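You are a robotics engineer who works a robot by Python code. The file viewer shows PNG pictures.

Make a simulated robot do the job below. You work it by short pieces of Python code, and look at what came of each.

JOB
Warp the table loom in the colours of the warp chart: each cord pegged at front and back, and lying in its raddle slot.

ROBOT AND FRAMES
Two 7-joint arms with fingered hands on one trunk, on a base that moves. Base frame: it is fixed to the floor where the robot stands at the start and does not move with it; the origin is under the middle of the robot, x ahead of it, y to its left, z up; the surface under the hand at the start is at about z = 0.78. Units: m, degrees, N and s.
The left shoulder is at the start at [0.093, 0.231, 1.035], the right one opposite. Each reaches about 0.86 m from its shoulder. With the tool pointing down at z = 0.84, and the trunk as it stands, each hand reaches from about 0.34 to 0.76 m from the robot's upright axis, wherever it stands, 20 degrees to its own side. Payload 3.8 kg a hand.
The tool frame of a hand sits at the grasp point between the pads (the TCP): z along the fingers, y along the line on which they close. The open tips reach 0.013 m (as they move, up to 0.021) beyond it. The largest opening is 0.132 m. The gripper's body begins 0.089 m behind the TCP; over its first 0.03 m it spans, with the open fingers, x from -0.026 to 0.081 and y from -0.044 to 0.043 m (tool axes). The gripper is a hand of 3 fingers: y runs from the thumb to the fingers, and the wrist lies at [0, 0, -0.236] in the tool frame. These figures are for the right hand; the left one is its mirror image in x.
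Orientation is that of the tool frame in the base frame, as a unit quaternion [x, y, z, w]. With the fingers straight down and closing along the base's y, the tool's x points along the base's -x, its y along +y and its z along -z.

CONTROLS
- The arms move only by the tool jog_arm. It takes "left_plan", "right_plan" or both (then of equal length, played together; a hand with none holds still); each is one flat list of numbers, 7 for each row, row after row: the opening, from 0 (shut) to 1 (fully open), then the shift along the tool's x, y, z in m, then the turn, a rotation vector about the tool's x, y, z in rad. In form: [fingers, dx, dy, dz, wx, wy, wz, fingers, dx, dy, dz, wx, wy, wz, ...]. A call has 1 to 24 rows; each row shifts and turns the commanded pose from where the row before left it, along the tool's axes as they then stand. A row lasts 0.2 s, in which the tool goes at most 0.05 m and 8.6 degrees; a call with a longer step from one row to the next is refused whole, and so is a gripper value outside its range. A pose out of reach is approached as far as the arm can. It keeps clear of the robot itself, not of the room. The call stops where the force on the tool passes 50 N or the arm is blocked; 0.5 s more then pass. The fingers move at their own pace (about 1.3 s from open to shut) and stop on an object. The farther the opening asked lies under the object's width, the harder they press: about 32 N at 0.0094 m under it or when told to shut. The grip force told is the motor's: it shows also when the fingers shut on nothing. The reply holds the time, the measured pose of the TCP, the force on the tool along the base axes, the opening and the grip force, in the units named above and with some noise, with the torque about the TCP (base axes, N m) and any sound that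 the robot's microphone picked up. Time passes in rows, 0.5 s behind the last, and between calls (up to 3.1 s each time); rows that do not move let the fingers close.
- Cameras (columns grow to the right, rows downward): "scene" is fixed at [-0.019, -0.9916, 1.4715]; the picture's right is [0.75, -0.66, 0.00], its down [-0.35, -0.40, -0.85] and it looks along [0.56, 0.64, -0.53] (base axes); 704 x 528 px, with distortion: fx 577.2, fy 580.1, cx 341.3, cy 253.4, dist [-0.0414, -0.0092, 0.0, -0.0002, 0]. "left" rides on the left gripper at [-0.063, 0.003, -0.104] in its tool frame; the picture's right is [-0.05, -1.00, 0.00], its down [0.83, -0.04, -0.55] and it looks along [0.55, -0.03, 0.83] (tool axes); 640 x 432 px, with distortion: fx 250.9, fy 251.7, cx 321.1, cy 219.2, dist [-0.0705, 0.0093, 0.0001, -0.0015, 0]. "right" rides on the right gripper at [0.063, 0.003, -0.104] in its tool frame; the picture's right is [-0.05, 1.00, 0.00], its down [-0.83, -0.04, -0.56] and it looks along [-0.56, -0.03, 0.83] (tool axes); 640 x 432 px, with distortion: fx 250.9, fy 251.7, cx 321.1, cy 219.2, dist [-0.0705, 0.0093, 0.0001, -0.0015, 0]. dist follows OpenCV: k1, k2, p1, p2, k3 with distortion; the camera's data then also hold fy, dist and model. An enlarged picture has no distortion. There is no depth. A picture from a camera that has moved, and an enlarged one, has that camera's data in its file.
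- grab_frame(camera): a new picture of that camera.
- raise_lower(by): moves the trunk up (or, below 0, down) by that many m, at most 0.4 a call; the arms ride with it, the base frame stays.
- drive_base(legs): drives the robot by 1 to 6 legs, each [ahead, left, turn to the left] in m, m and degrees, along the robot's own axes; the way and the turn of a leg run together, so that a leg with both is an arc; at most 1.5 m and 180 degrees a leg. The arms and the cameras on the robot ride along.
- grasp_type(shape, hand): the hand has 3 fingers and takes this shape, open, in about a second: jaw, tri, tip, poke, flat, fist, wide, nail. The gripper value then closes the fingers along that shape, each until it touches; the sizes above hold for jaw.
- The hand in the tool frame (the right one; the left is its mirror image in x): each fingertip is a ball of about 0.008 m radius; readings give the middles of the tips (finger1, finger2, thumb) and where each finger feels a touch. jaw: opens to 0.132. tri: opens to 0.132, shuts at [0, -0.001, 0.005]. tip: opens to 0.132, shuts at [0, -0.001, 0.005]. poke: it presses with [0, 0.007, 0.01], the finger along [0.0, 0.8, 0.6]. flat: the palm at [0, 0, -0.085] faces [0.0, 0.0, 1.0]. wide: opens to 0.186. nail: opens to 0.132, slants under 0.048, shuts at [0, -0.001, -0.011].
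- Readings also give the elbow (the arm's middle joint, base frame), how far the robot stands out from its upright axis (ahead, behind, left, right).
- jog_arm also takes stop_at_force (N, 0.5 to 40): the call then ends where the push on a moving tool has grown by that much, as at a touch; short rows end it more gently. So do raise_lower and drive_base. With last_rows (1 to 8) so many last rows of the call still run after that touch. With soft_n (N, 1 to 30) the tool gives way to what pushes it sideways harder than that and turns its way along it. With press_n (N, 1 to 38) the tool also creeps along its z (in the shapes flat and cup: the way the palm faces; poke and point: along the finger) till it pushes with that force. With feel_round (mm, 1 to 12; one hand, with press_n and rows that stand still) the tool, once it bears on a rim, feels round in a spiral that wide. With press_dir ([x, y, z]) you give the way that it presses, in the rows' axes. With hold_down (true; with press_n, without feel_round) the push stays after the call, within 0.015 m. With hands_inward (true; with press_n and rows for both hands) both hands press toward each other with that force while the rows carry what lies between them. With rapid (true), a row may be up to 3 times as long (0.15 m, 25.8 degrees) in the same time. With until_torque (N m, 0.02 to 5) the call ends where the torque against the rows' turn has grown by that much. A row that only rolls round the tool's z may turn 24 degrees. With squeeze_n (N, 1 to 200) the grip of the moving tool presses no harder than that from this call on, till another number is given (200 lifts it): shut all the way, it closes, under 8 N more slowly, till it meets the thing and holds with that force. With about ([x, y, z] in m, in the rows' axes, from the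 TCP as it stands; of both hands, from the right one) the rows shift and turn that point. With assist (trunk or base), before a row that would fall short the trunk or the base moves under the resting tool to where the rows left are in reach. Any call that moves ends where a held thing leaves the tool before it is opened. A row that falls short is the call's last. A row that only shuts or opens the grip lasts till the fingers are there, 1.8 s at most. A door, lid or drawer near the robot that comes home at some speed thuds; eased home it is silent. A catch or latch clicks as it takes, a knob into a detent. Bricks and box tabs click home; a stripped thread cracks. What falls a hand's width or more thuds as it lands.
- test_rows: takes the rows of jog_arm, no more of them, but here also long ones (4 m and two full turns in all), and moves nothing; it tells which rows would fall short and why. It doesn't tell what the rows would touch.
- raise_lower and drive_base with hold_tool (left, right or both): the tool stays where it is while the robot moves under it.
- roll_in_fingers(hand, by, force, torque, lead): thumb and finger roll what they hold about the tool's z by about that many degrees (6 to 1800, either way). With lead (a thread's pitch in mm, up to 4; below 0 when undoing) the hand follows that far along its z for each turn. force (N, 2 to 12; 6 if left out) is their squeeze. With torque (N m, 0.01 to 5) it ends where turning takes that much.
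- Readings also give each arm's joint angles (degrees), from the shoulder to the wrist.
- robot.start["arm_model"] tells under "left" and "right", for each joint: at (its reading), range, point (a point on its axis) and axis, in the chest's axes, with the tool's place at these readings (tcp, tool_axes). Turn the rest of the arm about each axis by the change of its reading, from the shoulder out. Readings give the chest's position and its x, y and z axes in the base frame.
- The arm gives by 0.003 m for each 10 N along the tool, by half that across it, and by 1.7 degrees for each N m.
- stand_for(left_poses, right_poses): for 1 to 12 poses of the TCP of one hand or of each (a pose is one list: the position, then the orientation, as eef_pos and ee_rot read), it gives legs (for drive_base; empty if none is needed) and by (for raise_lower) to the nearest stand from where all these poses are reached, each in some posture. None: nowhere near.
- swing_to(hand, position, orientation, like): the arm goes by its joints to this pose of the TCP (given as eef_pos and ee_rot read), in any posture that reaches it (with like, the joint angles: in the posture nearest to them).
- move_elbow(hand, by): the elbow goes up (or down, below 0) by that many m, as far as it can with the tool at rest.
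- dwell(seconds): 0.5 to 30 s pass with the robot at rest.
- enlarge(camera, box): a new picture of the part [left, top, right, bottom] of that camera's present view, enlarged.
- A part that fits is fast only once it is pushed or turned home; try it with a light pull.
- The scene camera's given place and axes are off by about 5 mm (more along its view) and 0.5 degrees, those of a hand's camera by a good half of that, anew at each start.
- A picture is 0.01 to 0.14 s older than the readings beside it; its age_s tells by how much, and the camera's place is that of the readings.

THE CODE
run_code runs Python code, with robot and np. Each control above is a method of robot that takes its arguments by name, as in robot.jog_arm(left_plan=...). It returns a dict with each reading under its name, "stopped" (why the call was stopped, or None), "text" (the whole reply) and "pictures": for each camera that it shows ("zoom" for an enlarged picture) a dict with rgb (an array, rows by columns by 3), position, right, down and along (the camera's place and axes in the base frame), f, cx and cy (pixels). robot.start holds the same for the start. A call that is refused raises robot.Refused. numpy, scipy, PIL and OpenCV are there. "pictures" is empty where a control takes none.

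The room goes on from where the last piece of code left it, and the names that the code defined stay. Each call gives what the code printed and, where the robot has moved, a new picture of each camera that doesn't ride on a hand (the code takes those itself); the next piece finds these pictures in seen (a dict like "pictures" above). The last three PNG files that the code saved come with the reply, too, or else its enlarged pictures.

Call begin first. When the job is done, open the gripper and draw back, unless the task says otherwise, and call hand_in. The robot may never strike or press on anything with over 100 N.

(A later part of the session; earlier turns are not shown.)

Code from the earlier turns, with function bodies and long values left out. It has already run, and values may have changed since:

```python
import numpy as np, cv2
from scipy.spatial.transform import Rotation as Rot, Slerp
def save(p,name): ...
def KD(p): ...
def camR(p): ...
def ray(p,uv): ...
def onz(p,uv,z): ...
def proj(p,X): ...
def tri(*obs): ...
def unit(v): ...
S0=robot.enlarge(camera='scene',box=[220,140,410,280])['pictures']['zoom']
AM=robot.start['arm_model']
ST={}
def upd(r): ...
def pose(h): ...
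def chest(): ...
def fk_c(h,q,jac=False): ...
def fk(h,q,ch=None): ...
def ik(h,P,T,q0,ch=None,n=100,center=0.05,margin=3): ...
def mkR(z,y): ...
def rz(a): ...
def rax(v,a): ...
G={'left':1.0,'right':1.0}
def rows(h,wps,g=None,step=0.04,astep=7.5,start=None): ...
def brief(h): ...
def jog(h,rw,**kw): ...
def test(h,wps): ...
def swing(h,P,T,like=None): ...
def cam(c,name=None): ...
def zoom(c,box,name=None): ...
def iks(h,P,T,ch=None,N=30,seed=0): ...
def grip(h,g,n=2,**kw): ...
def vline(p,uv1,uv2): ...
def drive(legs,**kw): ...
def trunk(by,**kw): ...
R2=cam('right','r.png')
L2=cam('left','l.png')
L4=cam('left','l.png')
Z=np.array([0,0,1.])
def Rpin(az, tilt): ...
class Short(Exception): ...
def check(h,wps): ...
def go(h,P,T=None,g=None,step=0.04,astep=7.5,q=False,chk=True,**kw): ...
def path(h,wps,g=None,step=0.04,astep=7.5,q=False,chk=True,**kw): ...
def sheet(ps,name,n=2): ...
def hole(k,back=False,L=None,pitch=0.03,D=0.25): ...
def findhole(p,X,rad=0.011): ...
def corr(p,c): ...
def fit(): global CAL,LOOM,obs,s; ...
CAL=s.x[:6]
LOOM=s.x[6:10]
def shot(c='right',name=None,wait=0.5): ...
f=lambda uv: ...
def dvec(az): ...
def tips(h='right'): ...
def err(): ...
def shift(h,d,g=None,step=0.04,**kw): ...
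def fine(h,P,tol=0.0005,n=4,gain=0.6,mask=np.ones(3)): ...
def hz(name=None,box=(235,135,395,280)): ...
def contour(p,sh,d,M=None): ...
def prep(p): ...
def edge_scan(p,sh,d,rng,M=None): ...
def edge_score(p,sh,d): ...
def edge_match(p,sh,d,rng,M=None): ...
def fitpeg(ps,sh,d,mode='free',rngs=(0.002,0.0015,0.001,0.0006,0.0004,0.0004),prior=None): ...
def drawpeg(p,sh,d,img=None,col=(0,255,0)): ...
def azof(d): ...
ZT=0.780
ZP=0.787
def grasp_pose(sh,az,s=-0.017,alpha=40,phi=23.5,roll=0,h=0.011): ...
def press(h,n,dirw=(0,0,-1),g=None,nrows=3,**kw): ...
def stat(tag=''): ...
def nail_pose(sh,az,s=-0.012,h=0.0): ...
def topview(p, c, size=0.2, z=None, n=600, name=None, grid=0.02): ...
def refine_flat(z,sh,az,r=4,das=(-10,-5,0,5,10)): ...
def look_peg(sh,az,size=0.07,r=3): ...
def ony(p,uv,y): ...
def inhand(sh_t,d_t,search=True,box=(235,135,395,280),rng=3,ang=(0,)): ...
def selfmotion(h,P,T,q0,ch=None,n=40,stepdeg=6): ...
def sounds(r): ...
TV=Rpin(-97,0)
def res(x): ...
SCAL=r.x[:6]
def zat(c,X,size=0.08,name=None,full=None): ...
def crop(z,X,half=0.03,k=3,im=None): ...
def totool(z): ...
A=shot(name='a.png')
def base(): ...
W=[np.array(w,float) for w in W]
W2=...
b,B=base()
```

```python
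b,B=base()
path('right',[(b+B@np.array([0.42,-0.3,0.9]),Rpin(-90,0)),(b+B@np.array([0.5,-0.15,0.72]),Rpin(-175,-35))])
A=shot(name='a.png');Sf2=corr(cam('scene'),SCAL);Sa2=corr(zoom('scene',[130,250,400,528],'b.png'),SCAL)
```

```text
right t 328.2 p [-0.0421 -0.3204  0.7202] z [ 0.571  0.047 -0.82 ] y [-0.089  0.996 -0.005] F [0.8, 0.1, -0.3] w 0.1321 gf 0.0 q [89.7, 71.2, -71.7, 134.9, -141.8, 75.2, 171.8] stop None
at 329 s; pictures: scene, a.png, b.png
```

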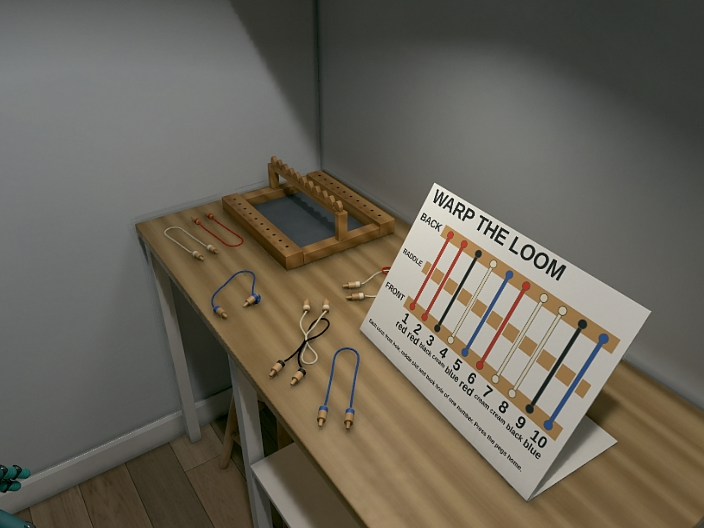

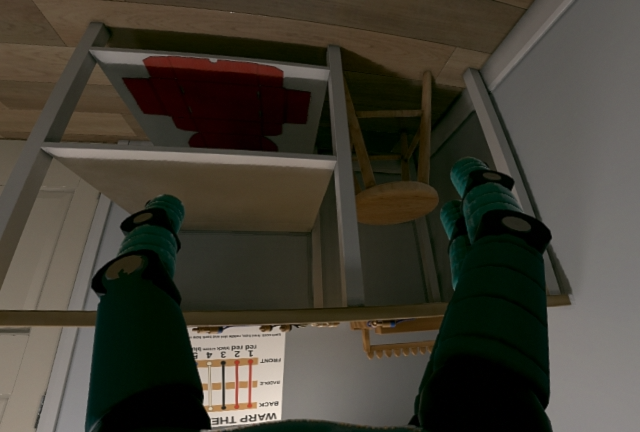

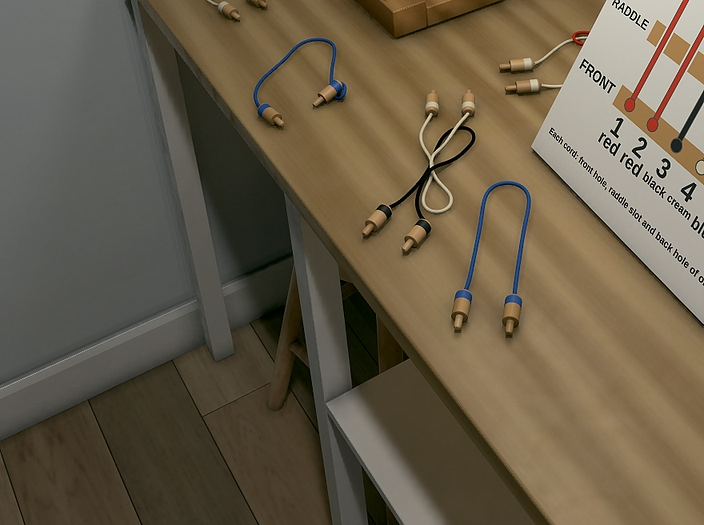

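```python
print('stool',onz(A,(427,72),0),onz(A,(343,78),0),'shelf',onz(A,(333,46),0),onz(A,(96,24),0))
Sc=Sf2;Rc=corr(R2,CAL)
print('BL',tri((Sc,(360,328)),(Rc,(344,252))),'BR',onz(Sc,(528,499),0.78),'base back R',onz(Sc,(617,443),0.78))
print('TL',tri((Sc,(434,183)),(L2,(597,183)),(L4,(448,195))),'TR',tri((Sc,(651,313)),(L4,(608,192))))
S0c=corr(S0,SCAL)
def toL(X): 
    d=np.array(X)-LOOM[:3];a=np.radians(LOOM[3]);return np.array([d@[np.cos(a),np.sin(a),0],d@[-np.sin(a),np.cos(a),0],X[2]])
a_=np.radians(LOOM[3]);V=np.array([np.cos(a_),np.sin(a_),0]);U=np.array([-np.sin(a_),np.cos(a_),0])
def onv(p,uv,v):
    o,d=ray(p,uv);return o+d*(v-(o-LOOM[:3])@V)/(d@V)
for n,uv in dict(toothR=(439,230),toothR2=(413,211),toothL=(200,65),slot10=(425,256),postR=(450,277),barbot=(425,280)).items(): print(n,toL(onv(S0c,uv,0.125)))
for n,uv in dict(fr=(244,433),fr2=(308,414),br=(647,296),br2=(592,313),bl=(321,130)).items(): print(n,toL(onz(S0c,uv,0.8192)))
print('rail',toL(onz(S0c,(312,462),0.78)),toL(onz(S0c,(250,488),0.78)))
zoom('scene',[290,165,370,245],'a.png');
```

```text
stool [0.4284 0.1016 0.    ] [ 0.4645 -0.1901 -0.    ] shelf [ 0.35  -0.235  0.   ] [ 0.276  -0.9108  0.    ]
BL (array([ 0.5395, -0.3823,  0.7858]), [0.0013, 0.0013]) BR [ 0.4754 -0.7919  0.78  ] base back R [ 0.6544 -0.826   0.78  ]
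TL (array([ 0.6885, -0.4073,  1.0438]), [0.0025, 0.0025, 0.0004]) TR (array([ 0.6154, -0.821 ,  1.0431]), [0.0025, 0.0025])
toothR [ 0.125  -0.1485  0.8981]
toothR2 [ 0.125  -0.1202  0.8989]
toothL [0.125  0.1506 0.8986]
slot10 [ 0.125  -0.1328  0.8741]
postR [ 0.125  -0.1599  0.8719]
barbot [ 0.125  -0.1324  0.8576]
fr [-0.0214 -0.1679  0.8192]
fr2 [ 0.0191 -0.1707  0.8192]
br [ 0.2677 -0.1692  0.8192]
br2 [ 0.2258 -0.1673  0.8192]
bl [0.2257 0.1639 0.8192]
rail [ 0.0244 -0.1631  0.78  ] [-0.0193 -0.1667  0.78  ]
at 329 s; pictures: a.png
```

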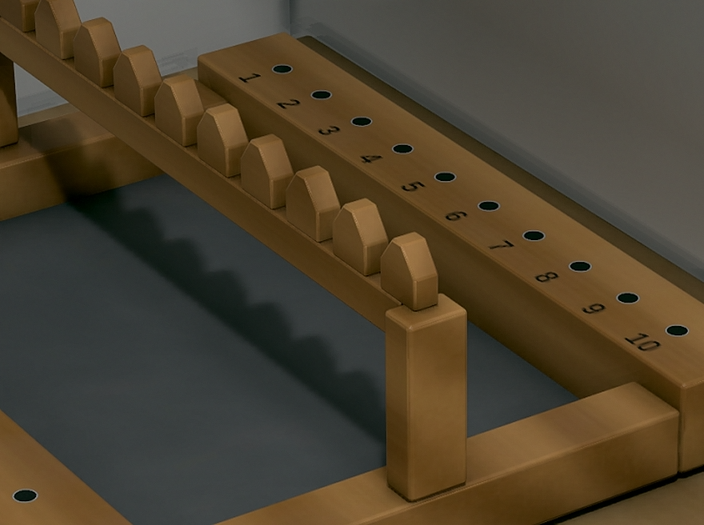

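```python
lib4=r'''
TV_=np.array([0.9940,-0.1097,0]);TU_=np.array([0.1097,0.9940,0])
def boxd(X,lo,hi):
    d=np.maximum(lo-X,X-hi);return np.linalg.norm(np.maximum(d,0),axis=1)+np.minimum(d.max(1),0)
CH_O=np.array([0.5395,-0.3823,0.78]);CH_A=unit([-0.165,-0.986,0]);CH_N=np.array([0.986,-0.165,0])
CH_UP=unit(CH_N*0.152+Z*0.264)
def env(X):
    v=X@TV_;u=X@TU_;Tt=np.c_[v,u,X[:,2]];D={}
    D['table']=boxd(Tt,np.array([0.355,-1.2,0.74]),np.array([1.0,0.4,0.78]))
    D['backwall']=0.925-v;D['leftwall']=0.335-u
    D['shelf']=boxd(Tt,np.array([SHELF[0],-2,SHELF[1]]),np.array([1.0,0.4,2.0]))
    d=X-CH_O;C=np.c_[d@CH_A,d@CH_UP,d@np.cross(CH_A,CH_UP)]
    D['chart']=boxd(C,np.array([0,0,-0.003]),np.array([0.422,0.305,0.003]))
    C=np.c_[d@CH_A,d@CH_N,X[:,2]]
    D['chartfoot']=boxd(C,np.array([0,0,0.77]),np.array([0.422,0.195,0.783]))
    d=X-LOOM[:3];L=np.c_[d@V,d@U,X[:,2]]
    D['frame']=np.minimum.reduce([boxd(L,np.array([-0.023,-0.169,0.7]),np.array([0.023,0.169,0.8192])),boxd(L,np.array([0.226,-0.169,0.7]),np.array([0.272,0.169,0.8192])),boxd(L,np.array([0,-0.169,0.7]),np.array([0.25,-0.144,0.809])),boxd(L,np.array([0,0.144,0.7]),np.array([0.25,0.169,0.809]))])
    D['raddle']=boxd(L,np.array([0.115,-0.166,0.7]),np.array([0.135,0.166,0.90]))
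    return D
SHELF=[0.57,1.36]
HANDS=np.array([[0,0,-0.236,0.05],[0,0,-0.19,0.042],[0,0,-0.15,0.04],[0,0.018,-0.11,0.03],[0,-0.018,-0.11,0.03],[-0.032,0,-0.125,0.023],[0.068,0,-0.108,0.02],[0.055,0,-0.14,0.018],
 [0.012,0.052,-0.047,0.014],[-0.012,0.052,-0.047,0.014],[0,-0.058,-0.047,0.015],[0.012,0.04,-0.075,0.013],[-0.012,0.04,-0.075,0.013],[0,-0.04,-0.075,0.015]])
def spheres(q,ch=None,tips=False):
    P,T,pt=fk('right',q,ch);S=[];N=[]
    for t in np.linspace(0.3,1,5): S.append([*(pt[1]+(pt[3]-pt[1])*t),0.062]);N.append('upper')
    for t in np.linspace(0.15,0.85,6): S.append([*(pt[3]+(pt[5]-pt[3])*t),0.058-0.014*t]);N.append('fore')
    for i,hs in enumerate(HANDS): S.append([*(P+T@hs[:3]),hs[3]]);N.append('hand%d'%i)
    if tips:
        for y in(-0.025,0.025): S.append([*(P+T@np.array([0,y,-0.005])),0.025]);N.append('tips')
    return np.array(S),N
def clear(q,ch=None,tips=False,arm=False):
    S,N=spheres(q,ch,tips)
    if arm: S=S[:11]
    D=env(S[:,:3]);b=(9,'','')
    for k,d in D.items():
        d=d-S[:,3];i=d.argmin()
        if d[i]<b[0]: b=(round(float(d[i]),3),N[i],k)
    return b
CHB=None
def chest_for(x,y,th):
    b,B=base();c,C=chest();return np.array([x,y,0])+rz(th)@B.T@(c-b),rz(th)@B.T@C
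RG=np.array(AM['right']['range'])
def margin(q): return float(np.min(np.minimum(q-RG[:,0],RG[:,1]-q)))
QV=np.array([135,50,-95,90,-70,80,0.]);QH=np.array([120,58,-108,110,-28,-48,-145.])
def posture(P,T,ch=None,seed=None,near=None,wn=0.0):
    P=np.array(P,float);seeds=[seed] if seed is not None else [np.r_[QV[:6],a] for a in(-120,0,120)]
    best=None;done=[]
    for s in seeds:
        q,e,a=ik('right',P,T,s,ch,n=60,center=0.01,margin=2)
        if e>0.001 or a>0.5 or any(np.abs(q-d).max()<25 for d in done): continue
        done.append(q)
        for qq in selfmotion('right',P,T,q,ch,n=10,stepdeg=4):
            c=clear(qq,ch,arm=True)[0];m=margin(qq)
            cost=np.exp(-m/10)+3*np.exp(-c/0.025)+0.3*np.exp(-abs(qq[5])/10)+0.2*((qq[2]+90)/60)**2
            if near is not None: cost+=wn*np.abs(qq-near).sum()/100
            if best is None or cost<best[0]: best=(cost,qq)
    return None if best is None else best[1]
def show(q,ch=None):
    if q is None: return 'unreachable'
    return '%s m%d elbow %s arm %s all %s'%(q.round().astype(int),margin(q),fk('right',q,ch)[2][3].round(2),clear(q,ch,arm=True),clear(q,ch))
'''
open('lib4.py','w').write(lib4);exec(lib4)
import time;t0=time.time()
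for st_ in ((0.0,-0.04,-6),(0.08,-0.04,-6),(0.05,-0.03,10)):
    ch=chest_for(*st_);print(st_)
    for k in (1,3,6,9):
        T=Rpin(40,85);P=hole(k)-T@np.array([-0.0257,-0.001,-0.009])-Z*0.005
        print('  H',k,show(posture(P,T,ch,QH),ch))
    print('  pick',show(posture([0.51,0.18,0.795],Rpin(-90,0),ch),ch))
    print('  pick',show(posture([0.5,0.05,0.777],Rpin(40,0),ch),ch))
    print('  V1',show(posture(hole(1)+Z*0.022,TV,ch),ch))
print(time.time()-t0)
```

```text
(0.0, -0.04, -6)
  H 1 [ 131   15 -115   84  -14  -52 -134] m31 elbow [ 0.39 -0.22  1.04] arm (0.061, 'fore', 'table') all (-0.002, 'hand9', 'frame')
  H 3 [ 130   25 -116   95  -20  -55 -134] m31 elbow [ 0.39 -0.27  1.05] arm (0.062, 'fore', 'table') all (-0.002, 'hand9', 'frame')
  H 6 [ 126   40 -116  108  -29  -55 -135] m31 elbow [ 0.39 -0.36  1.05] arm (0.062, 'fore', 'table') all (-0.002, 'hand9', 'frame')
  H 9 [ 125   55 -119  116  -40  -52 -131] m27 elbow [ 0.35 -0.44  1.05] arm (0.063, 'fore', 'table') all (-0.002, 'hand9', 'frame')
  pick unreachable
  pick [133  17 -91  70 -75  78 -57] m36 elbow [ 0.39 -0.22  1.07] arm (0.173, 'fore', 'frame') all (0.014, 'hand8', 'frame')
  V1 unreachable
(0.08, -0.04, -6)
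  H 1 [ 133   14 -115  100  -10  -67 -138] m32 elbow [ 0.47 -0.21  1.05] arm (0.062, 'fore', 'table') all (-0.002, 'hand9', 'frame')
  H 3 [ 131   24 -116  111  -16  -70 -139] m31 elbow [ 0.47 -0.27  1.05] arm (0.063, 'fore', 'table') all (-0.002, 'hand9', 'frame')
  H 6 [ 134   35 -126  123  -25  -73 -133] m20 elbow [ 0.47 -0.33  1.08] arm (0.067, 'fore', 'table') all (-0.002, 'hand9', 'frame')
  H 9 [ 131   52 -131  131  -39  -69 -133] m12 elbow [ 0.44 -0.42  1.08] arm (0.067, 'fore', 'table') all (-0.002, 'hand9', 'frame')
  pick [140  -4 -89  52 -71  82  77] m18 elbow [ 0.42 -0.1   1.07] arm (0.098, 'fore', 'leftwall') all (0.017, 'hand10', 'frame')
  pick [131  21 -87  90 -81  79 -40] m35 elbow [ 0.47 -0.24  1.06] arm (0.168, 'fore', 'frame') all (0.014, 'hand8', 'frame')
  V1 unreachable
(0.05, -0.03, 10)
  H 1 [ 128   35 -116  112  -13  -74 -141] m30 elbow [ 0.51 -0.2   1.05] arm (0.062, 'fore', 'table') all (-0.002, 'hand9', 'frame')
  H 3 [ 129   44 -121  121  -18  -77 -139] m22 elbow [ 0.51 -0.25  1.06] arm (0.064, 'fore', 'table') all (-0.002, 'hand9', 'frame')
  H 6 [ 130   57 -131  132  -30  -78 -136] m11 elbow [ 0.49 -0.32  1.08] arm (0.066, 'fore', 'table') all (-0.002, 'hand9', 'frame')
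  H 9 [ 122   79 -130  139  -45  -67 -139] m5 elbow [ 0.44 -0.44  1.06] arm (0.064, 'fore', 'table') all (-0.002, 'hand9', 'frame')
  pick [133  21 -88  74 -76  81  90] m33 elbow [ 0.48 -0.11  1.07] arm (0.099, 'fore', 'leftwall') all (0.017, 'hand10', 'frame')
  pick [131  44 -92 104 -80  75 -34] m39 elbow [ 0.5  -0.24  1.08] arm (0.17, 'fore', 'frame') all (0.014, 'hand8', 'frame')
  V1 [139  18 -98  48 -63  84  73] m30 elbow [ 0.47 -0.1   1.09] arm (0.101, 'fore', 'leftwall') all (0.042, 'hand10', 'raddle')
2.851076126098633
at 329 s; pictures: none, as the robot has not moved
```

```python
for k,st_ in ((1,(0.19,-0.04,30)),(1,(0.16,-0.03,40)),(5,(0.18,-0.05,22)),(9,(0.17,-0.06,10))):
    ch=chest_for(*st_);print(k,st_,'shoulder',fk('right',QV,ch)[2][1])
    print('  back',show(posture(hole(k,True)+Z*0.022,TV,ch),ch))
    print('  back+8',show(posture(hole(k,True)+Z*0.08,TV,ch),ch))
    print('  back hi',show(posture(hole(k,True)+Z*0.2,rax(U,-25)@TV,ch),ch))
    print('  front',show(posture(hole(k)+Z*0.022,TV,ch),ch))
    print('  temp',show(posture(hole(min(k+2,10))+Z*0.028,TV,ch),ch))
    print('  temp hi',show(posture(hole(k)+V*0.06+Z*0.18,TV,ch),ch))
```

```text
1 (0.19, -0.04, 30) shoulder [ 0.3903 -0.1929  1.02  ]
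  back [ 135   50 -106   57  -63   82   68] m33 elbow [ 0.69 -0.11  1.11] arm (0.06, 'fore', 'backwall') all (0.012, 'hand10', 'backwall')
  back+8 [ 142   48 -111   52  -57   86   65] m28 elbow [ 0.68 -0.11  1.14] arm (0.062, 'fore', 'backwall') all (0.012, 'hand10', 'backwall')
  back hi [147  53 -93  69 -88  95  81] m19 elbow [ 0.67 -0.13  1.18] arm (0.089, 'fore', 'shelf') all (0.037, 'hand10', 'backwall')
  front [134  51 -88 106 -74  82 118] m33 elbow [ 0.69 -0.12  1.11] arm (0.101, 'fore', 'leftwall') all (0.042, 'hand10', 'raddle')
  temp [137  61 -91 118 -73  79 120] m25 elbow [ 0.69 -0.18  1.13] arm (0.154, 'upper', 'backwall') all (0.042, 'hand10', 'raddle')
  temp hi [149  54 -88  86 -61  97 101] m18 elbow [ 0.66 -0.14  1.19] arm (0.086, 'fore', 'shelf') all (0.052, 'hand5', 'leftwall')
1 (0.16, -0.03, 40) shoulder [ 0.3838 -0.1457  1.02  ]
  back [ 136   67 -111   65  -63   80   67] m34 elbow [ 0.69 -0.11  1.12] arm (0.06, 'fore', 'backwall') all (0.012, 'hand10', 'backwall')
  back+8 [ 141   67 -111   62  -62   87   66] m28 elbow [ 0.68 -0.11  1.14] arm (0.061, 'fore', 'backwall') all (0.012, 'hand10', 'backwall')
  back hi [148  71 -97  77 -90  97  81] m18 elbow [ 0.67 -0.13  1.17] arm (0.09, 'fore', 'shelf') all (0.037, 'hand10', 'backwall')
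  front [134  69 -92 114 -74  81 118] m29 elbow [ 0.69 -0.12  1.12] arm (0.101, 'fore', 'leftwall') all (0.042, 'hand10', 'raddle')
  temp [137  80 -94 125 -74  80 119] m18 elbow [ 0.69 -0.18  1.13] arm (0.155, 'upper', 'raddle') all (0.042, 'hand10', 'raddle')
  temp hi [150  71 -92  94 -62  98 101] m16 elbow [ 0.67 -0.14  1.18] arm (0.087, 'fore', 'shelf') all (0.052, 'hand5', 'leftwall')
5 (0.18, -0.05, 22) shoulder [ 0.3571 -0.2292  1.02  ]
  back [ 136   55 -105   68  -65   81   65] m34 elbow [ 0.67 -0.22  1.11] arm (0.063, 'fore', 'backwall') all (0.014, 'hand10', 'backwall')
  back+8 [ 141   55 -104   64  -63   87   63] m28 elbow [ 0.66 -0.22  1.14] arm (0.064, 'fore', 'backwall') all (0.014, 'hand10', 'backwall')
  back hi [147  60 -89  81 -89  95  78] m20 elbow [ 0.64 -0.25  1.17] arm (0.09, 'fore', 'shelf') all (0.039, 'hand10', 'backwall')
  front [141  59 -96 119 -72  75 114] m25 elbow [ 0.66 -0.24  1.15] arm (0.134, 'upper', 'chart') all (0.042, 'hand10', 'raddle')
  temp [ 149   69 -104  129  -70   71  112] m15 elbow [ 0.64 -0.3   1.17] arm (0.111, 'upper', 'chart') all (0.042, 'hand10', 'raddle')
  temp hi [148  62 -85  98 -60  97  98] m17 elbow [ 0.64 -0.26  1.18] arm (0.086, 'fore', 'shelf') all (0.075, 'hand0', 'shelf')
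9 (0.17, -0.06, 10) shoulder [ 0.306  -0.2721  1.02  ]
  back [ 136   51 -104   66  -65   81   55] m34 elbow [ 0.61 -0.31  1.11] arm (0.071, 'fore', 'backwall') all (0.015, 'hand10', 'backwall')
  back+8 [ 141   51 -104   62  -63   87   54] m27 elbow [ 0.61 -0.3   1.14] arm (0.072, 'fore', 'backwall') all (0.015, 'hand10', 'backwall')
  back hi [146  59 -87  82 -88  91  70] m23 elbow [ 0.58 -0.35  1.17] arm (0.09, 'fore', 'shelf') all (0.041, 'hand10', 'backwall')
  front [ 148   62 -104  124  -69   69  102] m20 elbow [ 0.58 -0.36  1.17] arm (0.112, 'upper', 'chart') all (0.042, 'hand10', 'raddle')
  temp [ 148   68 -103  128  -70   71  100] m16 elbow [ 0.57 -0.39  1.17] arm (0.11, 'upper', 'chart') all (0.042, 'hand10', 'raddle')
  temp hi [152  64 -88 101 -58  95  87] m18 elbow [ 0.56 -0.37  1.19] arm (0.085, 'fore', 'shelf') all (0.075, 'hand0', 'shelf')
at 329 s; pictures: none, as the robot has not moved
```

```python
lib5=r'''
def qnow(): return np.array(ST['right_joint angles'],float)
def jpath(q0,q1,n=15,tips=True,ch=None):
    w=(9,);Ps=[]
    for t in np.linspace(0,1,n):
        q=q0+(q1-q0)*t;c=clear(q,ch,tips=tips);Ps.append(fk('right',q,ch)[0])
        if c[0]<w[0]: w=(*c,round(t,2))
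    Ps=np.array(Ps);L=Ps[0]+np.linspace(0,1,n)[:,None]*(Ps[-1]-Ps[0])
    return w,float(np.linalg.norm(Ps-L,axis=1).max()),Ps
def move(P,T,seed=None,minc=0.015,tips=True,quiet=True,maxdev=0.15):
    P=np.array(P,float);q0=qnow();q=posture(P,T,None,seed,q0,0.15)
    if q is None: raise Short('no posture for %s'%P)
    w,dev,_=jpath(q0,q,tips=tips)
    if w[0]<minc or dev>maxdev: raise Short('swing unsafe %s dev %.3f %s'%(w,dev,show(q)))
    r=upd(robot.swing_to(hand='right',position=[float(x) for x in P],orientation=[float(x) for x in Rot.from_matrix(T).as_quat()],like=[float(x) for x in q]))
    if r['stopped'] or np.abs(qnow()-q).max()>12 or not quiet: brief('right');print(' wanted',q.round(),w,round(dev,3))
    if r['stopped']: raise Short(r['stopped'])
    return r
def drive_to(x,y,th,first='shift',**kw):
    for i in range(3):
        b=ST['robot x, y, heading'];legs=[];dth=th-b[2];d=np.array([x-b[0],y-b[1],0])
        if np.linalg.norm(d)<0.012 and abs(dth)<1.5: break
        if first=='shift':
            e=rz(b[2]).T@d;legs=[[e[0],e[1],0],[0,0,dth]]
        else:
            e=rz(th).T@d;legs=[[0,0,dth],[e[0],e[1],0]]
        legs=[[float(v) for v in l] for l in legs if abs(l[2])>1 or np.hypot(l[0],l[1])>0.006]
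        if not legs: break
        r=upd(robot.drive_base(legs=legs,**kw))
        if r['stopped']: print('DRIVE STOP',r['stopped']);raise Short(r['stopped'])
    print('base',ST['robot x, y, heading'],'chest z',ST['chest position'][2])
def survey(c,size=0.3,name='t.png',full=False):
    A=shot();z=A if full else zat('right',[c[0],c[1],ZP],size*1.5,None,A)
    topview(z,c,size,name=name,grid=0.02 if size<0.25 else 0.04);return z
'''
open('lib5.py','w').write(lib5);exec(lib5)
b,B=base()
path('right',[(b+B@np.array([0.42,-0.2,0.9]),Rpin(-120,-10))])
move(b+B@np.array([0.42,-0.12,0.98]),Rpin(-90,0),quiet=False)
drive_to(-0.1,-0.05,10);drive_to(0.05,-0.035,10)
print(ST['stands out'])
move([0.49,0.03,0.93],Rpin(-90,15),quiet=False)
z=survey([0.49,0.05],0.44,full=True)
```

```text
right t 330.8 p [-0.1281 -0.3564  0.9   ] z [ 0.084  0.157 -0.984] y [-0.871  0.491  0.005] F [0.7, 0.3, 0.0] w 0.1321 gf 0.0 q [111.8, 88.4, -55.6, 127.5, -70.4, 88.3, 92.5] stop None
right t 332.6 p [-0.1194 -0.2794  0.9802] z [ 0.  0. -1.] y [-1.  0.  0.] F [-1.0, 1.1, 0.4] w 0.1321 gf 0.0 q [147.5, 69.2, -82.4, 113.0, -58.7, 94.7, 70.6] stop None
 wanted [146.  69. -81. 113. -59.  96.  71.] (0.412, 'hand10', 'table', np.float64(0.0)) 0.007
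base [-0.1089, -0.0537, 9.7] chest z 1.0102
base [0.0485, -0.0379, 10.0] chest z 1.011
[0.51, 0.287, 0.303, 0.465]
right t 340.2 p [0.4902 0.03   0.9283] z [ 0.003 -0.261 -0.965] y [-1.    -0.003 -0.002] F [-0.3, 0.4, 0.0] w 0.1321 gf 0.0 q [148.2, 39.0, -90.5, 92.7, -61.4, 98.9, 91.5] stop None
 wanted [149.  39. -91.  93. -61.  98.  91.] (0.104, 'tips', 'frame', np.float64(1.0)) 0.006
at 341 s; pictures: scene, t.png
```

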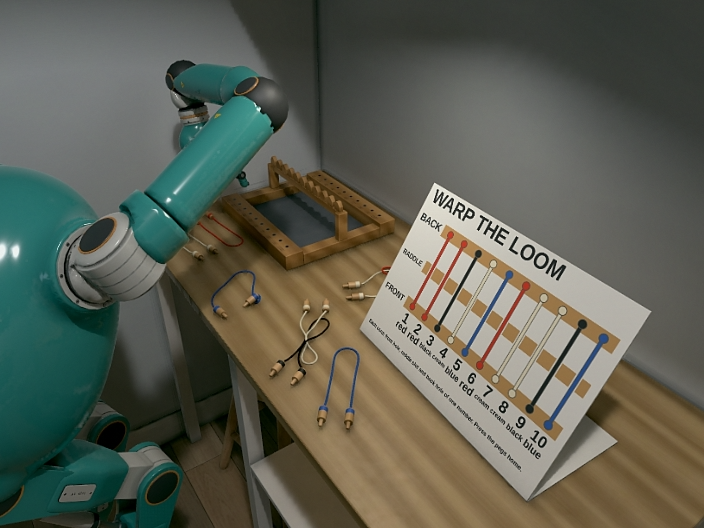

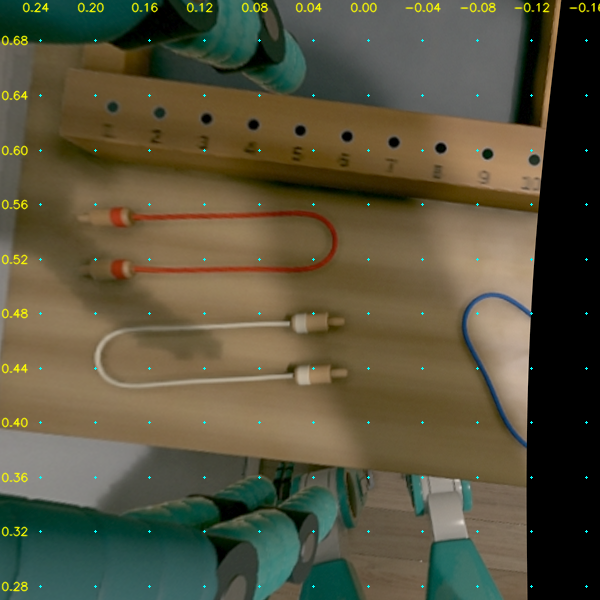

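```python
lib6=r'''
def shape(s,g=None):
    if ST['right_shape']!=s: upd(robot.grasp_type(shape=s,hand='right'));G['right']=1.0
    if g is not None: grip('right',g,n=1,squeeze_n=6)
def ctr(sh,az): return np.array([sh[0],sh[1],ZP])+dvec(az)*-0.0115
def over(c,haz,h=0.05,viah=None):
    P=np.array([c[0],c[1],ZT+h]);T=Rpin(haz,0);p,R=pose('right')
    if np.linalg.norm(p-P)>0.06 or np.degrees(Rot.from_matrix(R.T@T).magnitude())>25:
        move(P+Z*(viah if viah is not None else 0.04),T)
    go('right',P,T,q=True,step=0.02)
def locate(sh,az,flip=True,h=0.05,r=6):
    # hover with open fingers and fit the lying peg
    sh=np.array([sh[0],sh[1],ZP]);over(ctr(sh,az),az+180*flip,h)
    A=shot();z=zat('right',ctr(sh,az),0.075,None,A)
    sh,az,sc=refine_flat(z,sh,az,r,(-12,-8,-4,0,4,8,12))
    print('peg',sh[:2],round(az,1),sc);return sh,az,sc,drawpeg(z,sh,dvec(az))
def touchdown(depth=0.02,F=2.5,step=0.002):
    r=shift('right',[0,0,-depth],step=step,stop_at_force=F);return r['stopped'] is not None
def tip_drag(sh,az,wps,flip=True,sq=3.5,lift=0.001,release=True):
    shape('tip',0.16);c=ctr(sh,az);off=180*flip
    rl=lambda a: rax(dvec(a+off),2.0)@Rpin(a+off,0)
    P=np.array([c[0],c[1],ZT+0.027]);go('right',P,rl(az),q=True,step=0.02);fine('right',P,tol=0.0008,mask=np.array([1,1,0]))
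    touchdown(0.016);z0=pose('right')[0][2]
    if z0>ZT+0.0175:
        stat('early touch');shift('right',[0,0,0.02]);raise Short('tips stopped high')
    shift('right',[0,0,0.0005]);grip('right',0.0,squeeze_n=sq);stat('pinch')
    z0=max(pose('right')[0][2],ZT+0.015)+lift
    r=path('right',[(np.array([w[0],w[1],z0]),rl(w[2])) for w in wps],step=0.008,astep=5,q=True,chk=False)
    stat('dragged')
    if release: grip('right',0.16);shift('right',[0,0,0.03],step=0.015)
'''
open('lib6.py','w').write(lib6);exec(lib6)
shape('tip',0.35)
sh,az,sc,im=locate([0.513,0.199],90);save(im,'a.png')
print(clear(qnow()))
```

```text
peg [0.512  0.1972] 90.9 0.96
(0.037, 'hand5', 'leftwall')
at 346 s; pictures: scene, a.png
```

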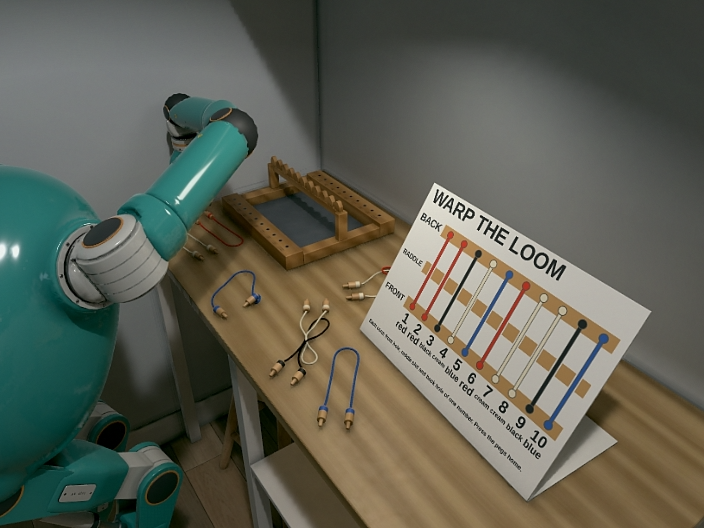

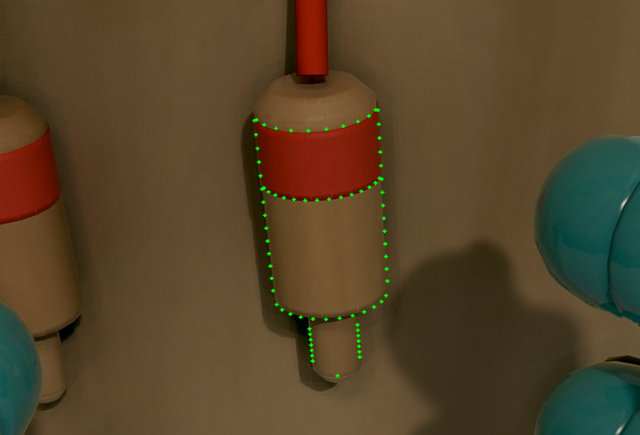

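```python
tip_drag(sh,az,[(0.507,0.19,45)])
go('right',[0.50,0.17,0.85],Rpin(-135,20),g=0.6,q=True)
z=survey([0.51,0.17],0.2,full=True)
```

```text
pinch p [0.5104 0.1847 0.7947] F [-0.7, -0.1, 2.4] w 0.0099 gf 3.6 tipz [0.0088 0.0102 0.0112] touch [[0.012, 0.0092, 0.01], [-0.0116, 0.0062, 0.0064], [-0.0002, -0.0075, 0.0068]] 
dragged p [0.5081 0.1892 0.796 ] F [0.7, -0.2, 0.0] w 0.0092 gf 3.4 tipz [0.0103 0.0111 0.0125] touch [[0.0097, 0.0076, 0.0076], [-0.0114, 0.0073, 0.0068], [-0.0005, -0.0066, 0.0068]]
at 360 s; pictures: scene, t.png
```

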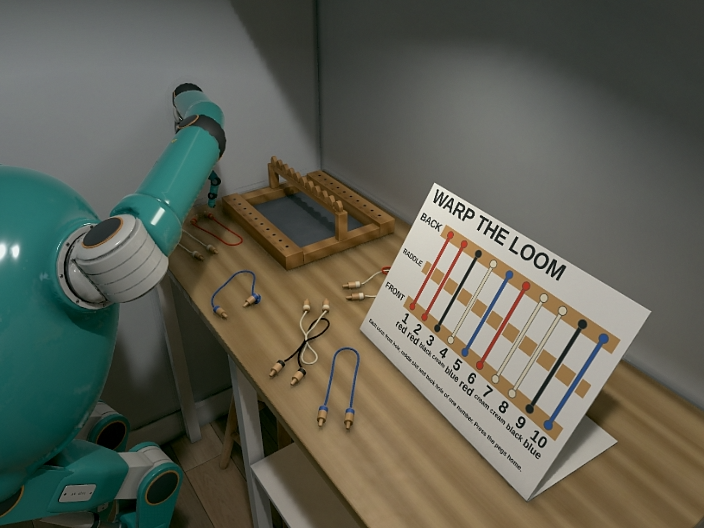

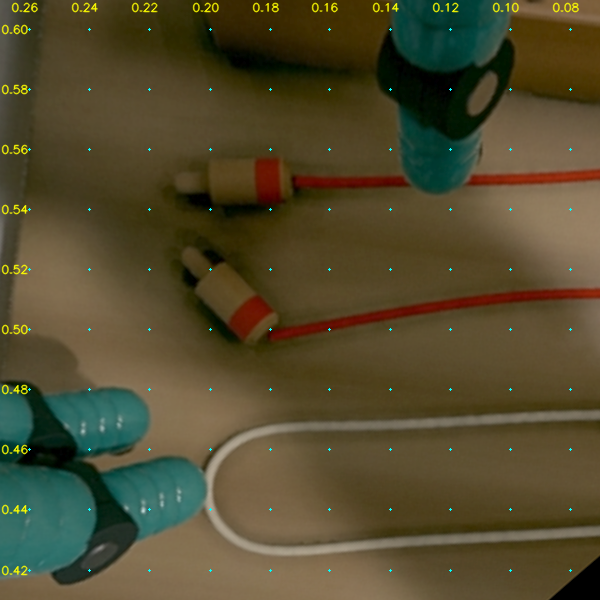

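```python
lib7=r'''
def nail_pick(sh,az,sq=5,s=-0.0120):
    shape('nail',0.16);c=np.array([sh[0],sh[1],ZT])+dvec(az)*s;T=Rpin(az+180,0)
    go('right',c+Z*0.014,T,q=True,step=0.02);e=fine('right',c+Z*0.012,tol=0.0007,mask=np.array([1,1,0]))
    touchdown(0.022);p=pose('right')[0]
    if p[2]>ZT+0.002:
        stat('early touch');shift('right',[0,0,0.02]);raise Short('nails stopped high')
    press('right',3,nrows=3);zp=pose('right')[0][2]
    if (tips()[:,2]-ZT).max()>0.0108: stat('high tips')
    press('right',3,g=0.0,squeeze_n=sq);stat('shut')
    shift('right',[0,0,0.03],step=0.008);upd(robot.dwell(seconds=1));stat('lift')
    if ST['right_width']<0.008: raise Short('no peg in the nail grip')
    return nail_look()
def nail_look():
    global TIP
    z=hz();p,R=z['tool'];best=None
    for dx in range(-4,5):
        for dy in range(-3,4):
            s=p+R@np.array([-0.013+dx*1e-3,-0.001+dy*1e-3,-0.0095]);sc=edge_score(z,s,-R[:,0])
            if best is None or sc>best[0]: best=(sc,s)
    pr=lambda s,d: np.array([((R.T@(s-d*0.012-p))[2]+0.0095)*1000*0.6,(R.T@d)[2]*10])
    s,d,sc=fitpeg([z],best[1],-R[:,0],rngs=(0.001,0.0007,0.0005,0.0004,0.0004),prior=pr)
    st,dt=R.T@(s-p),R.T@d;TIP=st+dt*0.012
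    print('in hand',st,dt,sc,'tip',TIP);return drawpeg(z,s,d)
'''
open('lib7.py','w').write(lib7);exec(lib7)
shape('nail',0.3)
sh,az,sc,im=locate([0.5165,0.1985],45,h=0.04)
assert sc>0.6
im2=nail_pick(sh,az);sheet([im,im2],'a.png')
```

```text
peg [0.5175 0.1995] 44.6 0.87
shut p [0.509  0.1886 0.7772] F [0.0, 0.0, 2.9] w 0.011 gf 5.1 tipz [0.0079 0.008  0.01  ] touch [[0.0104, 0.0086, -0.0086], [-0.0121, 0.0082, -0.0081], [-0.0001, -0.0074, -0.0118]] 
lift p [0.5097 0.1907 0.8056] F [-0.2, 0.2, 0.2] w 0.0105 gf 5.0 tipz [0.0363 0.0372 0.0375] touch [[0.011, 0.0056, -0.0099], [-0.0121, 0.0058, -0.0098], [0.0001, -0.0079, -0.0127]] 
in hand [-0.012  -0.0025 -0.0093] [-0.9999 -0.0047  0.0127] 0.68 tip [-0.024  -0.0025 -0.0092]
at 377 s; pictures: scene, a.png
```

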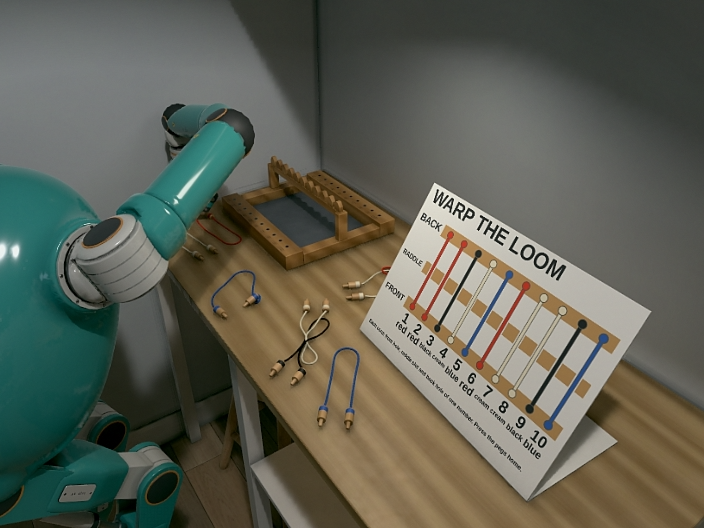

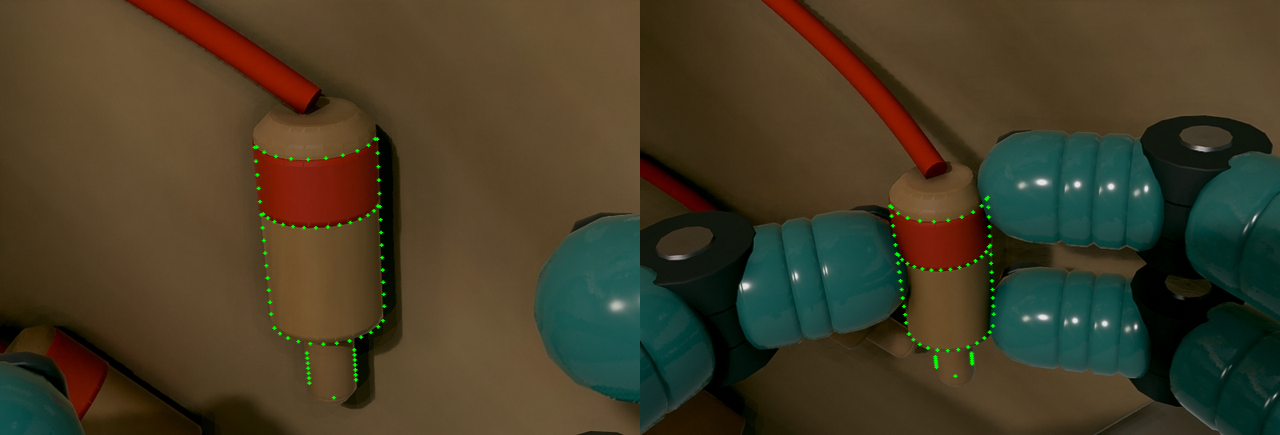

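```python
TH=Rpin(40,84)
def holding():
    assert ST['right_width']>0.007 and not ST['stopped'],('lost?',ST['right_width'],ST['stopped'])
go('right',[0.51,0.12,0.93],None,step=0.025,q=True);holding()
move([0.51,0.08,0.96],Rpin(-45,0));holding()
move([0.51,0.08,0.96],Rpin(40,0));holding()
move([0.53,0.12,0.98],TH,QH,quiet=False);holding()
move([0.54,0.15,1.08],Rpin(40,70),QH,quiet=False);holding()
go('right',[0.53,0.14,1.17],None,step=0.015);holding()
A=shot(name='a.png',wait=2)
```

```text
Traceback (most recent call last):
  File "code66", line 8, in <module>
    move([0.53,0.12,0.98],TH,QH,quiet=False);holding()
    ~~~~^^^^^^^^^^^^^^^^^^^^^^^^^^^^^^^^^^^^
Short: swing unsafe (0.003, 'tips', 'leftwall', np.float64(0.57)) dev 0.231 [ 144   46 -105  140    8  -85 -150] m4 elbow [ 0.49 -0.25  1.15] arm (0.152, 'upper', 'shelf') all (0.136, 'hand10', 'leftwall')
at 384 s; pictures: scene
```

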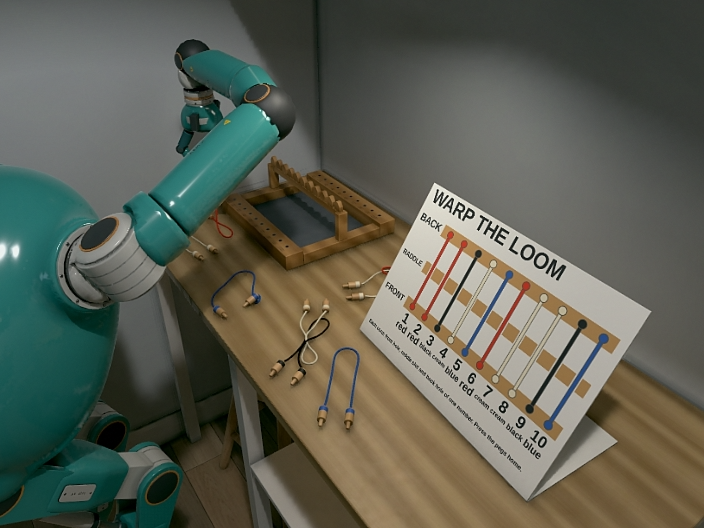

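```python
lib8=r'''
def swing_q(q):
    P,T,_=fk('right',q)
    r=upd(robot.swing_to(hand='right',position=[float(x) for x in P],orientation=[float(x) for x in Rot.from_matrix(T).as_quat()],like=[float(x) for x in q]))
    if r['stopped']: brief('right');raise Short(r['stopped'])
    if np.abs(qnow()-q).max()>15: print('posture differs',qnow(),q.round())
    return r
def plan_transit(q0,q1,n,ch=None,lift=0.0):
    P0=fk('right',q0,ch)[0];P1=fk('right',q1,ch)[0];c,C=ch or chest();out=[]
    for t in np.linspace(0,1,n+1)[1:-1]:
        q=q0+(q1-q0)*t;Pt=C.T@(P0+(P1-P0)*t+Z*lift*np.sin(np.pi*t)-c)
        for it in range(40):
            p,_,J,_=fk_c('right',q,True);e=Pt-p
            if np.linalg.norm(e)<5e-4: break
            J=J[:3,:4];dq=np.degrees(J.T@np.linalg.solve(J@J.T+1e-4*np.eye(3),e));q[:4]=np.clip(q[:4]+np.clip(dq,-8,8),RG[:4,0]+3,RG[:4,1]-3)
        if abs(q[5])>10: out.append(q)
    return out+[q1]
def transit(P,T,seed=None,n=None,minc=0.015,maxdev=0.06,dry=False,lift=0.0):
    q0=qnow();q1=posture(np.array(P,float),T,None,seed,q0,0.05)
    if q1 is None: raise Short('no posture for %s'%P)
    for n in ([n] if n else [1,2,3,4,5,6]):
        Q=[q0]+plan_transit(q0,q1,n,lift=lift);rs=[jpath(a,b,9) for a,b in zip(Q[:-1],Q[1:])]
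        w=min(r[0] for r in rs);dev=max(r[1] for r in rs)
        if w[0]>=minc and dev<=maxdev: break
    else: raise Short('transit unsafe %s %.3f %s'%(w,dev,show(q1)))
    if dry:
        for q in Q: print(show(q),fk('right',q)[1][:,2].round(2))
        print(w,dev);return
    for q in Q[1:-1]: swing_q(q)
    r=upd(robot.swing_to(hand='right',position=[float(x) for x in P],orientation=[float(x) for x in Rot.from_matrix(T).as_quat()],like=[float(x) for x in q1]))
    if r['stopped']: raise Short(r['stopped'])
    if np.abs(qnow()-q1).max()>15: print('posture differs',qnow(),q1.round())
'''
open('lib8.py','w').write(lib8);exec(lib8)
TD=Rpin(40,45)
transit([0.54,0.14,1.0],TD,dry=True)
for P in ([0.54,0.15,1.16],[0.49,-0.04,1.16],[0.5,0.05,1.05],[0.58,0.14,0.93]): print(show(posture(P,TD)))
```

```text
[145  40 -82  88 -65  94 -41] m21 elbow [ 0.48 -0.21  1.16] arm (0.137, 'fore', 'shelf') all (0.129, 'hand6', 'leftwall') [-0.  0. -1.]
[ 140   47  -73  115 -108   77  -15] m29 elbow [ 0.49 -0.26  1.15] arm (0.157, 'upper', 'shelf') all (0.106, 'hand10', 'leftwall') [ 0.54  0.45 -0.71]
(0.097, 'tips', 'leftwall', np.float64(1.0)) 0.023805802282094717
[148  40 -56  92 -99  92 -33] m22 elbow [ 0.47 -0.22  1.19] arm (0.109, 'fore', 'shelf') all (0.082, 'hand6', 'shelf')
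[148  75 -51 120 -78  92 -33] m22 elbow [ 0.42 -0.4   1.18] arm (0.132, 'fore', 'shelf') all (0.104, 'hand6', 'shelf')
[151  64 -74 128 -94  75 -16] m15 elbow [ 0.44 -0.35  1.2 ] arm (0.125, 'upper', 'shelf') all (0.125, 'upper', 'shelf')
[ 136   48  -83  114 -117   67  -14] m30 elbow [ 0.5  -0.26  1.12] arm (0.18, 'upper', 'shelf') all (0.101, 'hand10', 'leftwall')
at 384 s; pictures: none, as the robot has not moved
```

```python
transit([0.54,0.14,1.0],TD);holding()
go('right',[0.535,0.16,1.07],TD,step=0.02,q=True);print(clear(qnow()))
go('right',[0.53,0.15,1.16],TD,step=0.012,q=True);holding();print(show(qnow()))
go('right',[0.495,-0.05,1.16],TD,step=0.012,q=True);holding();print(show(qnow()))
upd(robot.dwell(seconds=3))
A=shot(name='a.png');zat('scene',[0.49,-0.05,0.9],0.5,'b.png');
```

```text
(0.085, 'hand10', 'leftwall')
[153  43 -63  94 -94  88 -30] m17 elbow [ 0.45 -0.23  1.21] arm (0.111, 'fore', 'shelf') all (0.089, 'hand6', 'shelf')
[147  77 -51 120 -77  90 -35] m23 elbow [ 0.42 -0.42  1.18] arm (0.132, 'fore', 'shelf') all (0.1, 'hand6', 'shelf')
at 396 s; pictures: scene, a.png, b.png
```

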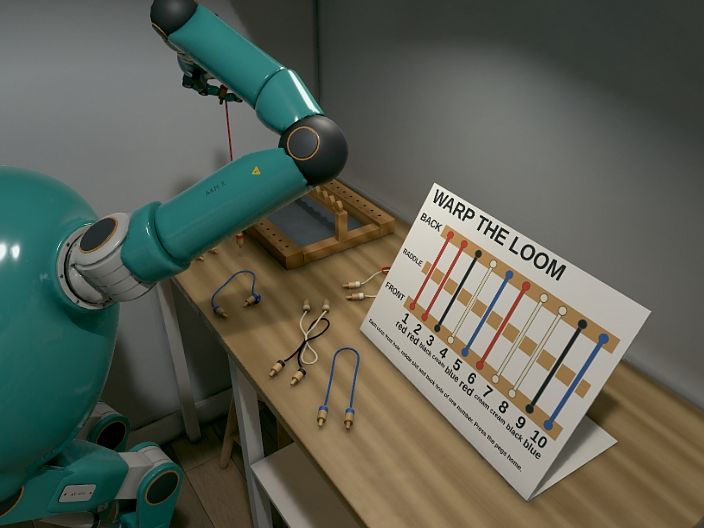

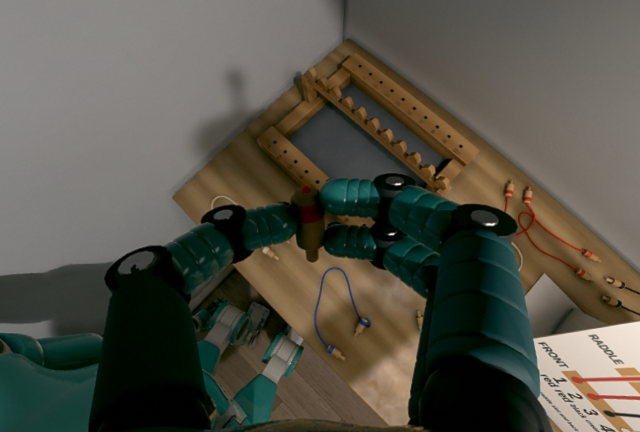

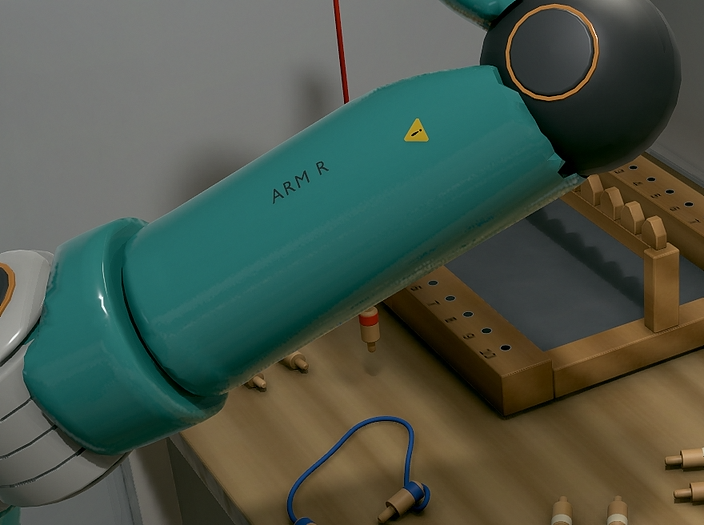

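```python
TOP=np.array([0.0145,-0.001,-0.0095])
def top(): p,R=pose('right');return p+R@TOP
zs=zat('scene',[0.49,-0.05,0.9],0.5)
o,d=ray(zs,(372,351));t=((top()-o)[:2]@d[:2])/(d[:2]@d[:2]);print('tip',o+d*t,'top',top(),'len',top()[2]-(o+d*t)[2]-0.038)
def lay(Q,daz,L=0.32,T=None,prof=((0,0.038),(0.02,0.028),(0.06,0.003),(0.12,-0.04),(0.17,-0.12))):
    T=pose('right')[1] if T is None else T;d=dvec(daz)
    wps=[(np.array([Q[0],Q[1],ZT+L+h])+d*s-T@TOP,T) for s,h in prof]
    path('right',wps,step=0.008,q=True);holding()
L_=top()[2]-(o+d*t)[2]-0.038
lay((0.492,-0.052),88,L_)
go('right',[0.54,0.13,0.94],TD,step=0.012,q=True);print(show(qnow()))
z=survey([0.49,0.02],0.36,full=True)
```

```text
tip [ 0.4982 -0.0465  0.8214] top [ 0.5006 -0.0479  1.1735] len 0.31403116505846224
[ 132   47  -74  120 -117   77  -12] m23 elbow [ 0.5  -0.26  1.11] arm (0.176, 'upper', 'chart') all (0.115, 'hand10', 'leftwall')
at 408 s; pictures: scene, t.png
```

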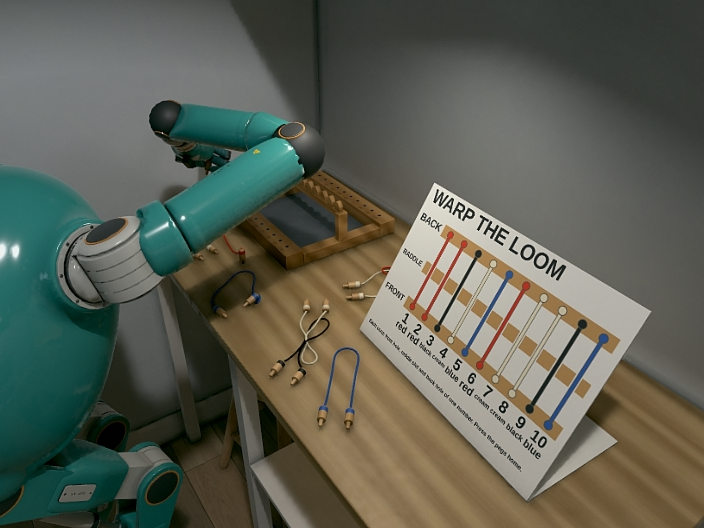

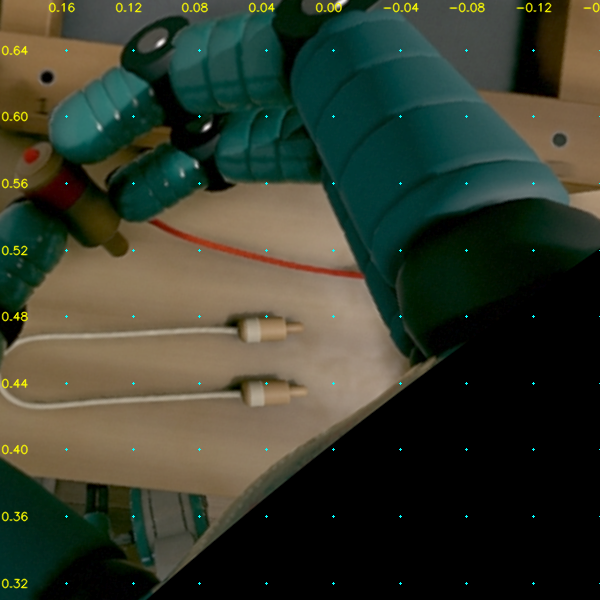

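```python
Ph=hole(1)-TH@TIP+Z*0.075
transit(Ph,TH,QH,dry=True)
```

```text
[ 132   47  -74  120 -117   77  -11] m23 elbow [ 0.5  -0.26  1.11] arm (0.176, 'upper', 'chart') all (0.115, 'hand10', 'leftwall') [ 0.54  0.46 -0.71]
[135  60 -92 109 -79  28 -57] m34 elbow [ 0.49 -0.33  1.12] arm (0.162, 'upper', 'chart') all (0.101, 'hand9', 'frame') [ 0.11  0.78 -0.61]
[ 131   60 -106  114  -41  -21 -102] m29 elbow [ 0.49 -0.33  1.09] arm (0.123, 'fore', 'frame') all (0.066, 'hand9', 'frame') [ 0.28  0.95 -0.17]
[ 136   41 -110  117   -2  -71 -147] m24 elbow [ 0.5  -0.23  1.1 ] arm (0.139, 'fore', 'frame') all (0.073, 'hand5', 'frame') [ 0.76  0.64 -0.1 ]
(0.053, 'tips', 'leftwall', np.float64(0.62)) 0.03779000934937485
at 408 s; pictures: none, as the robot has not moved
```

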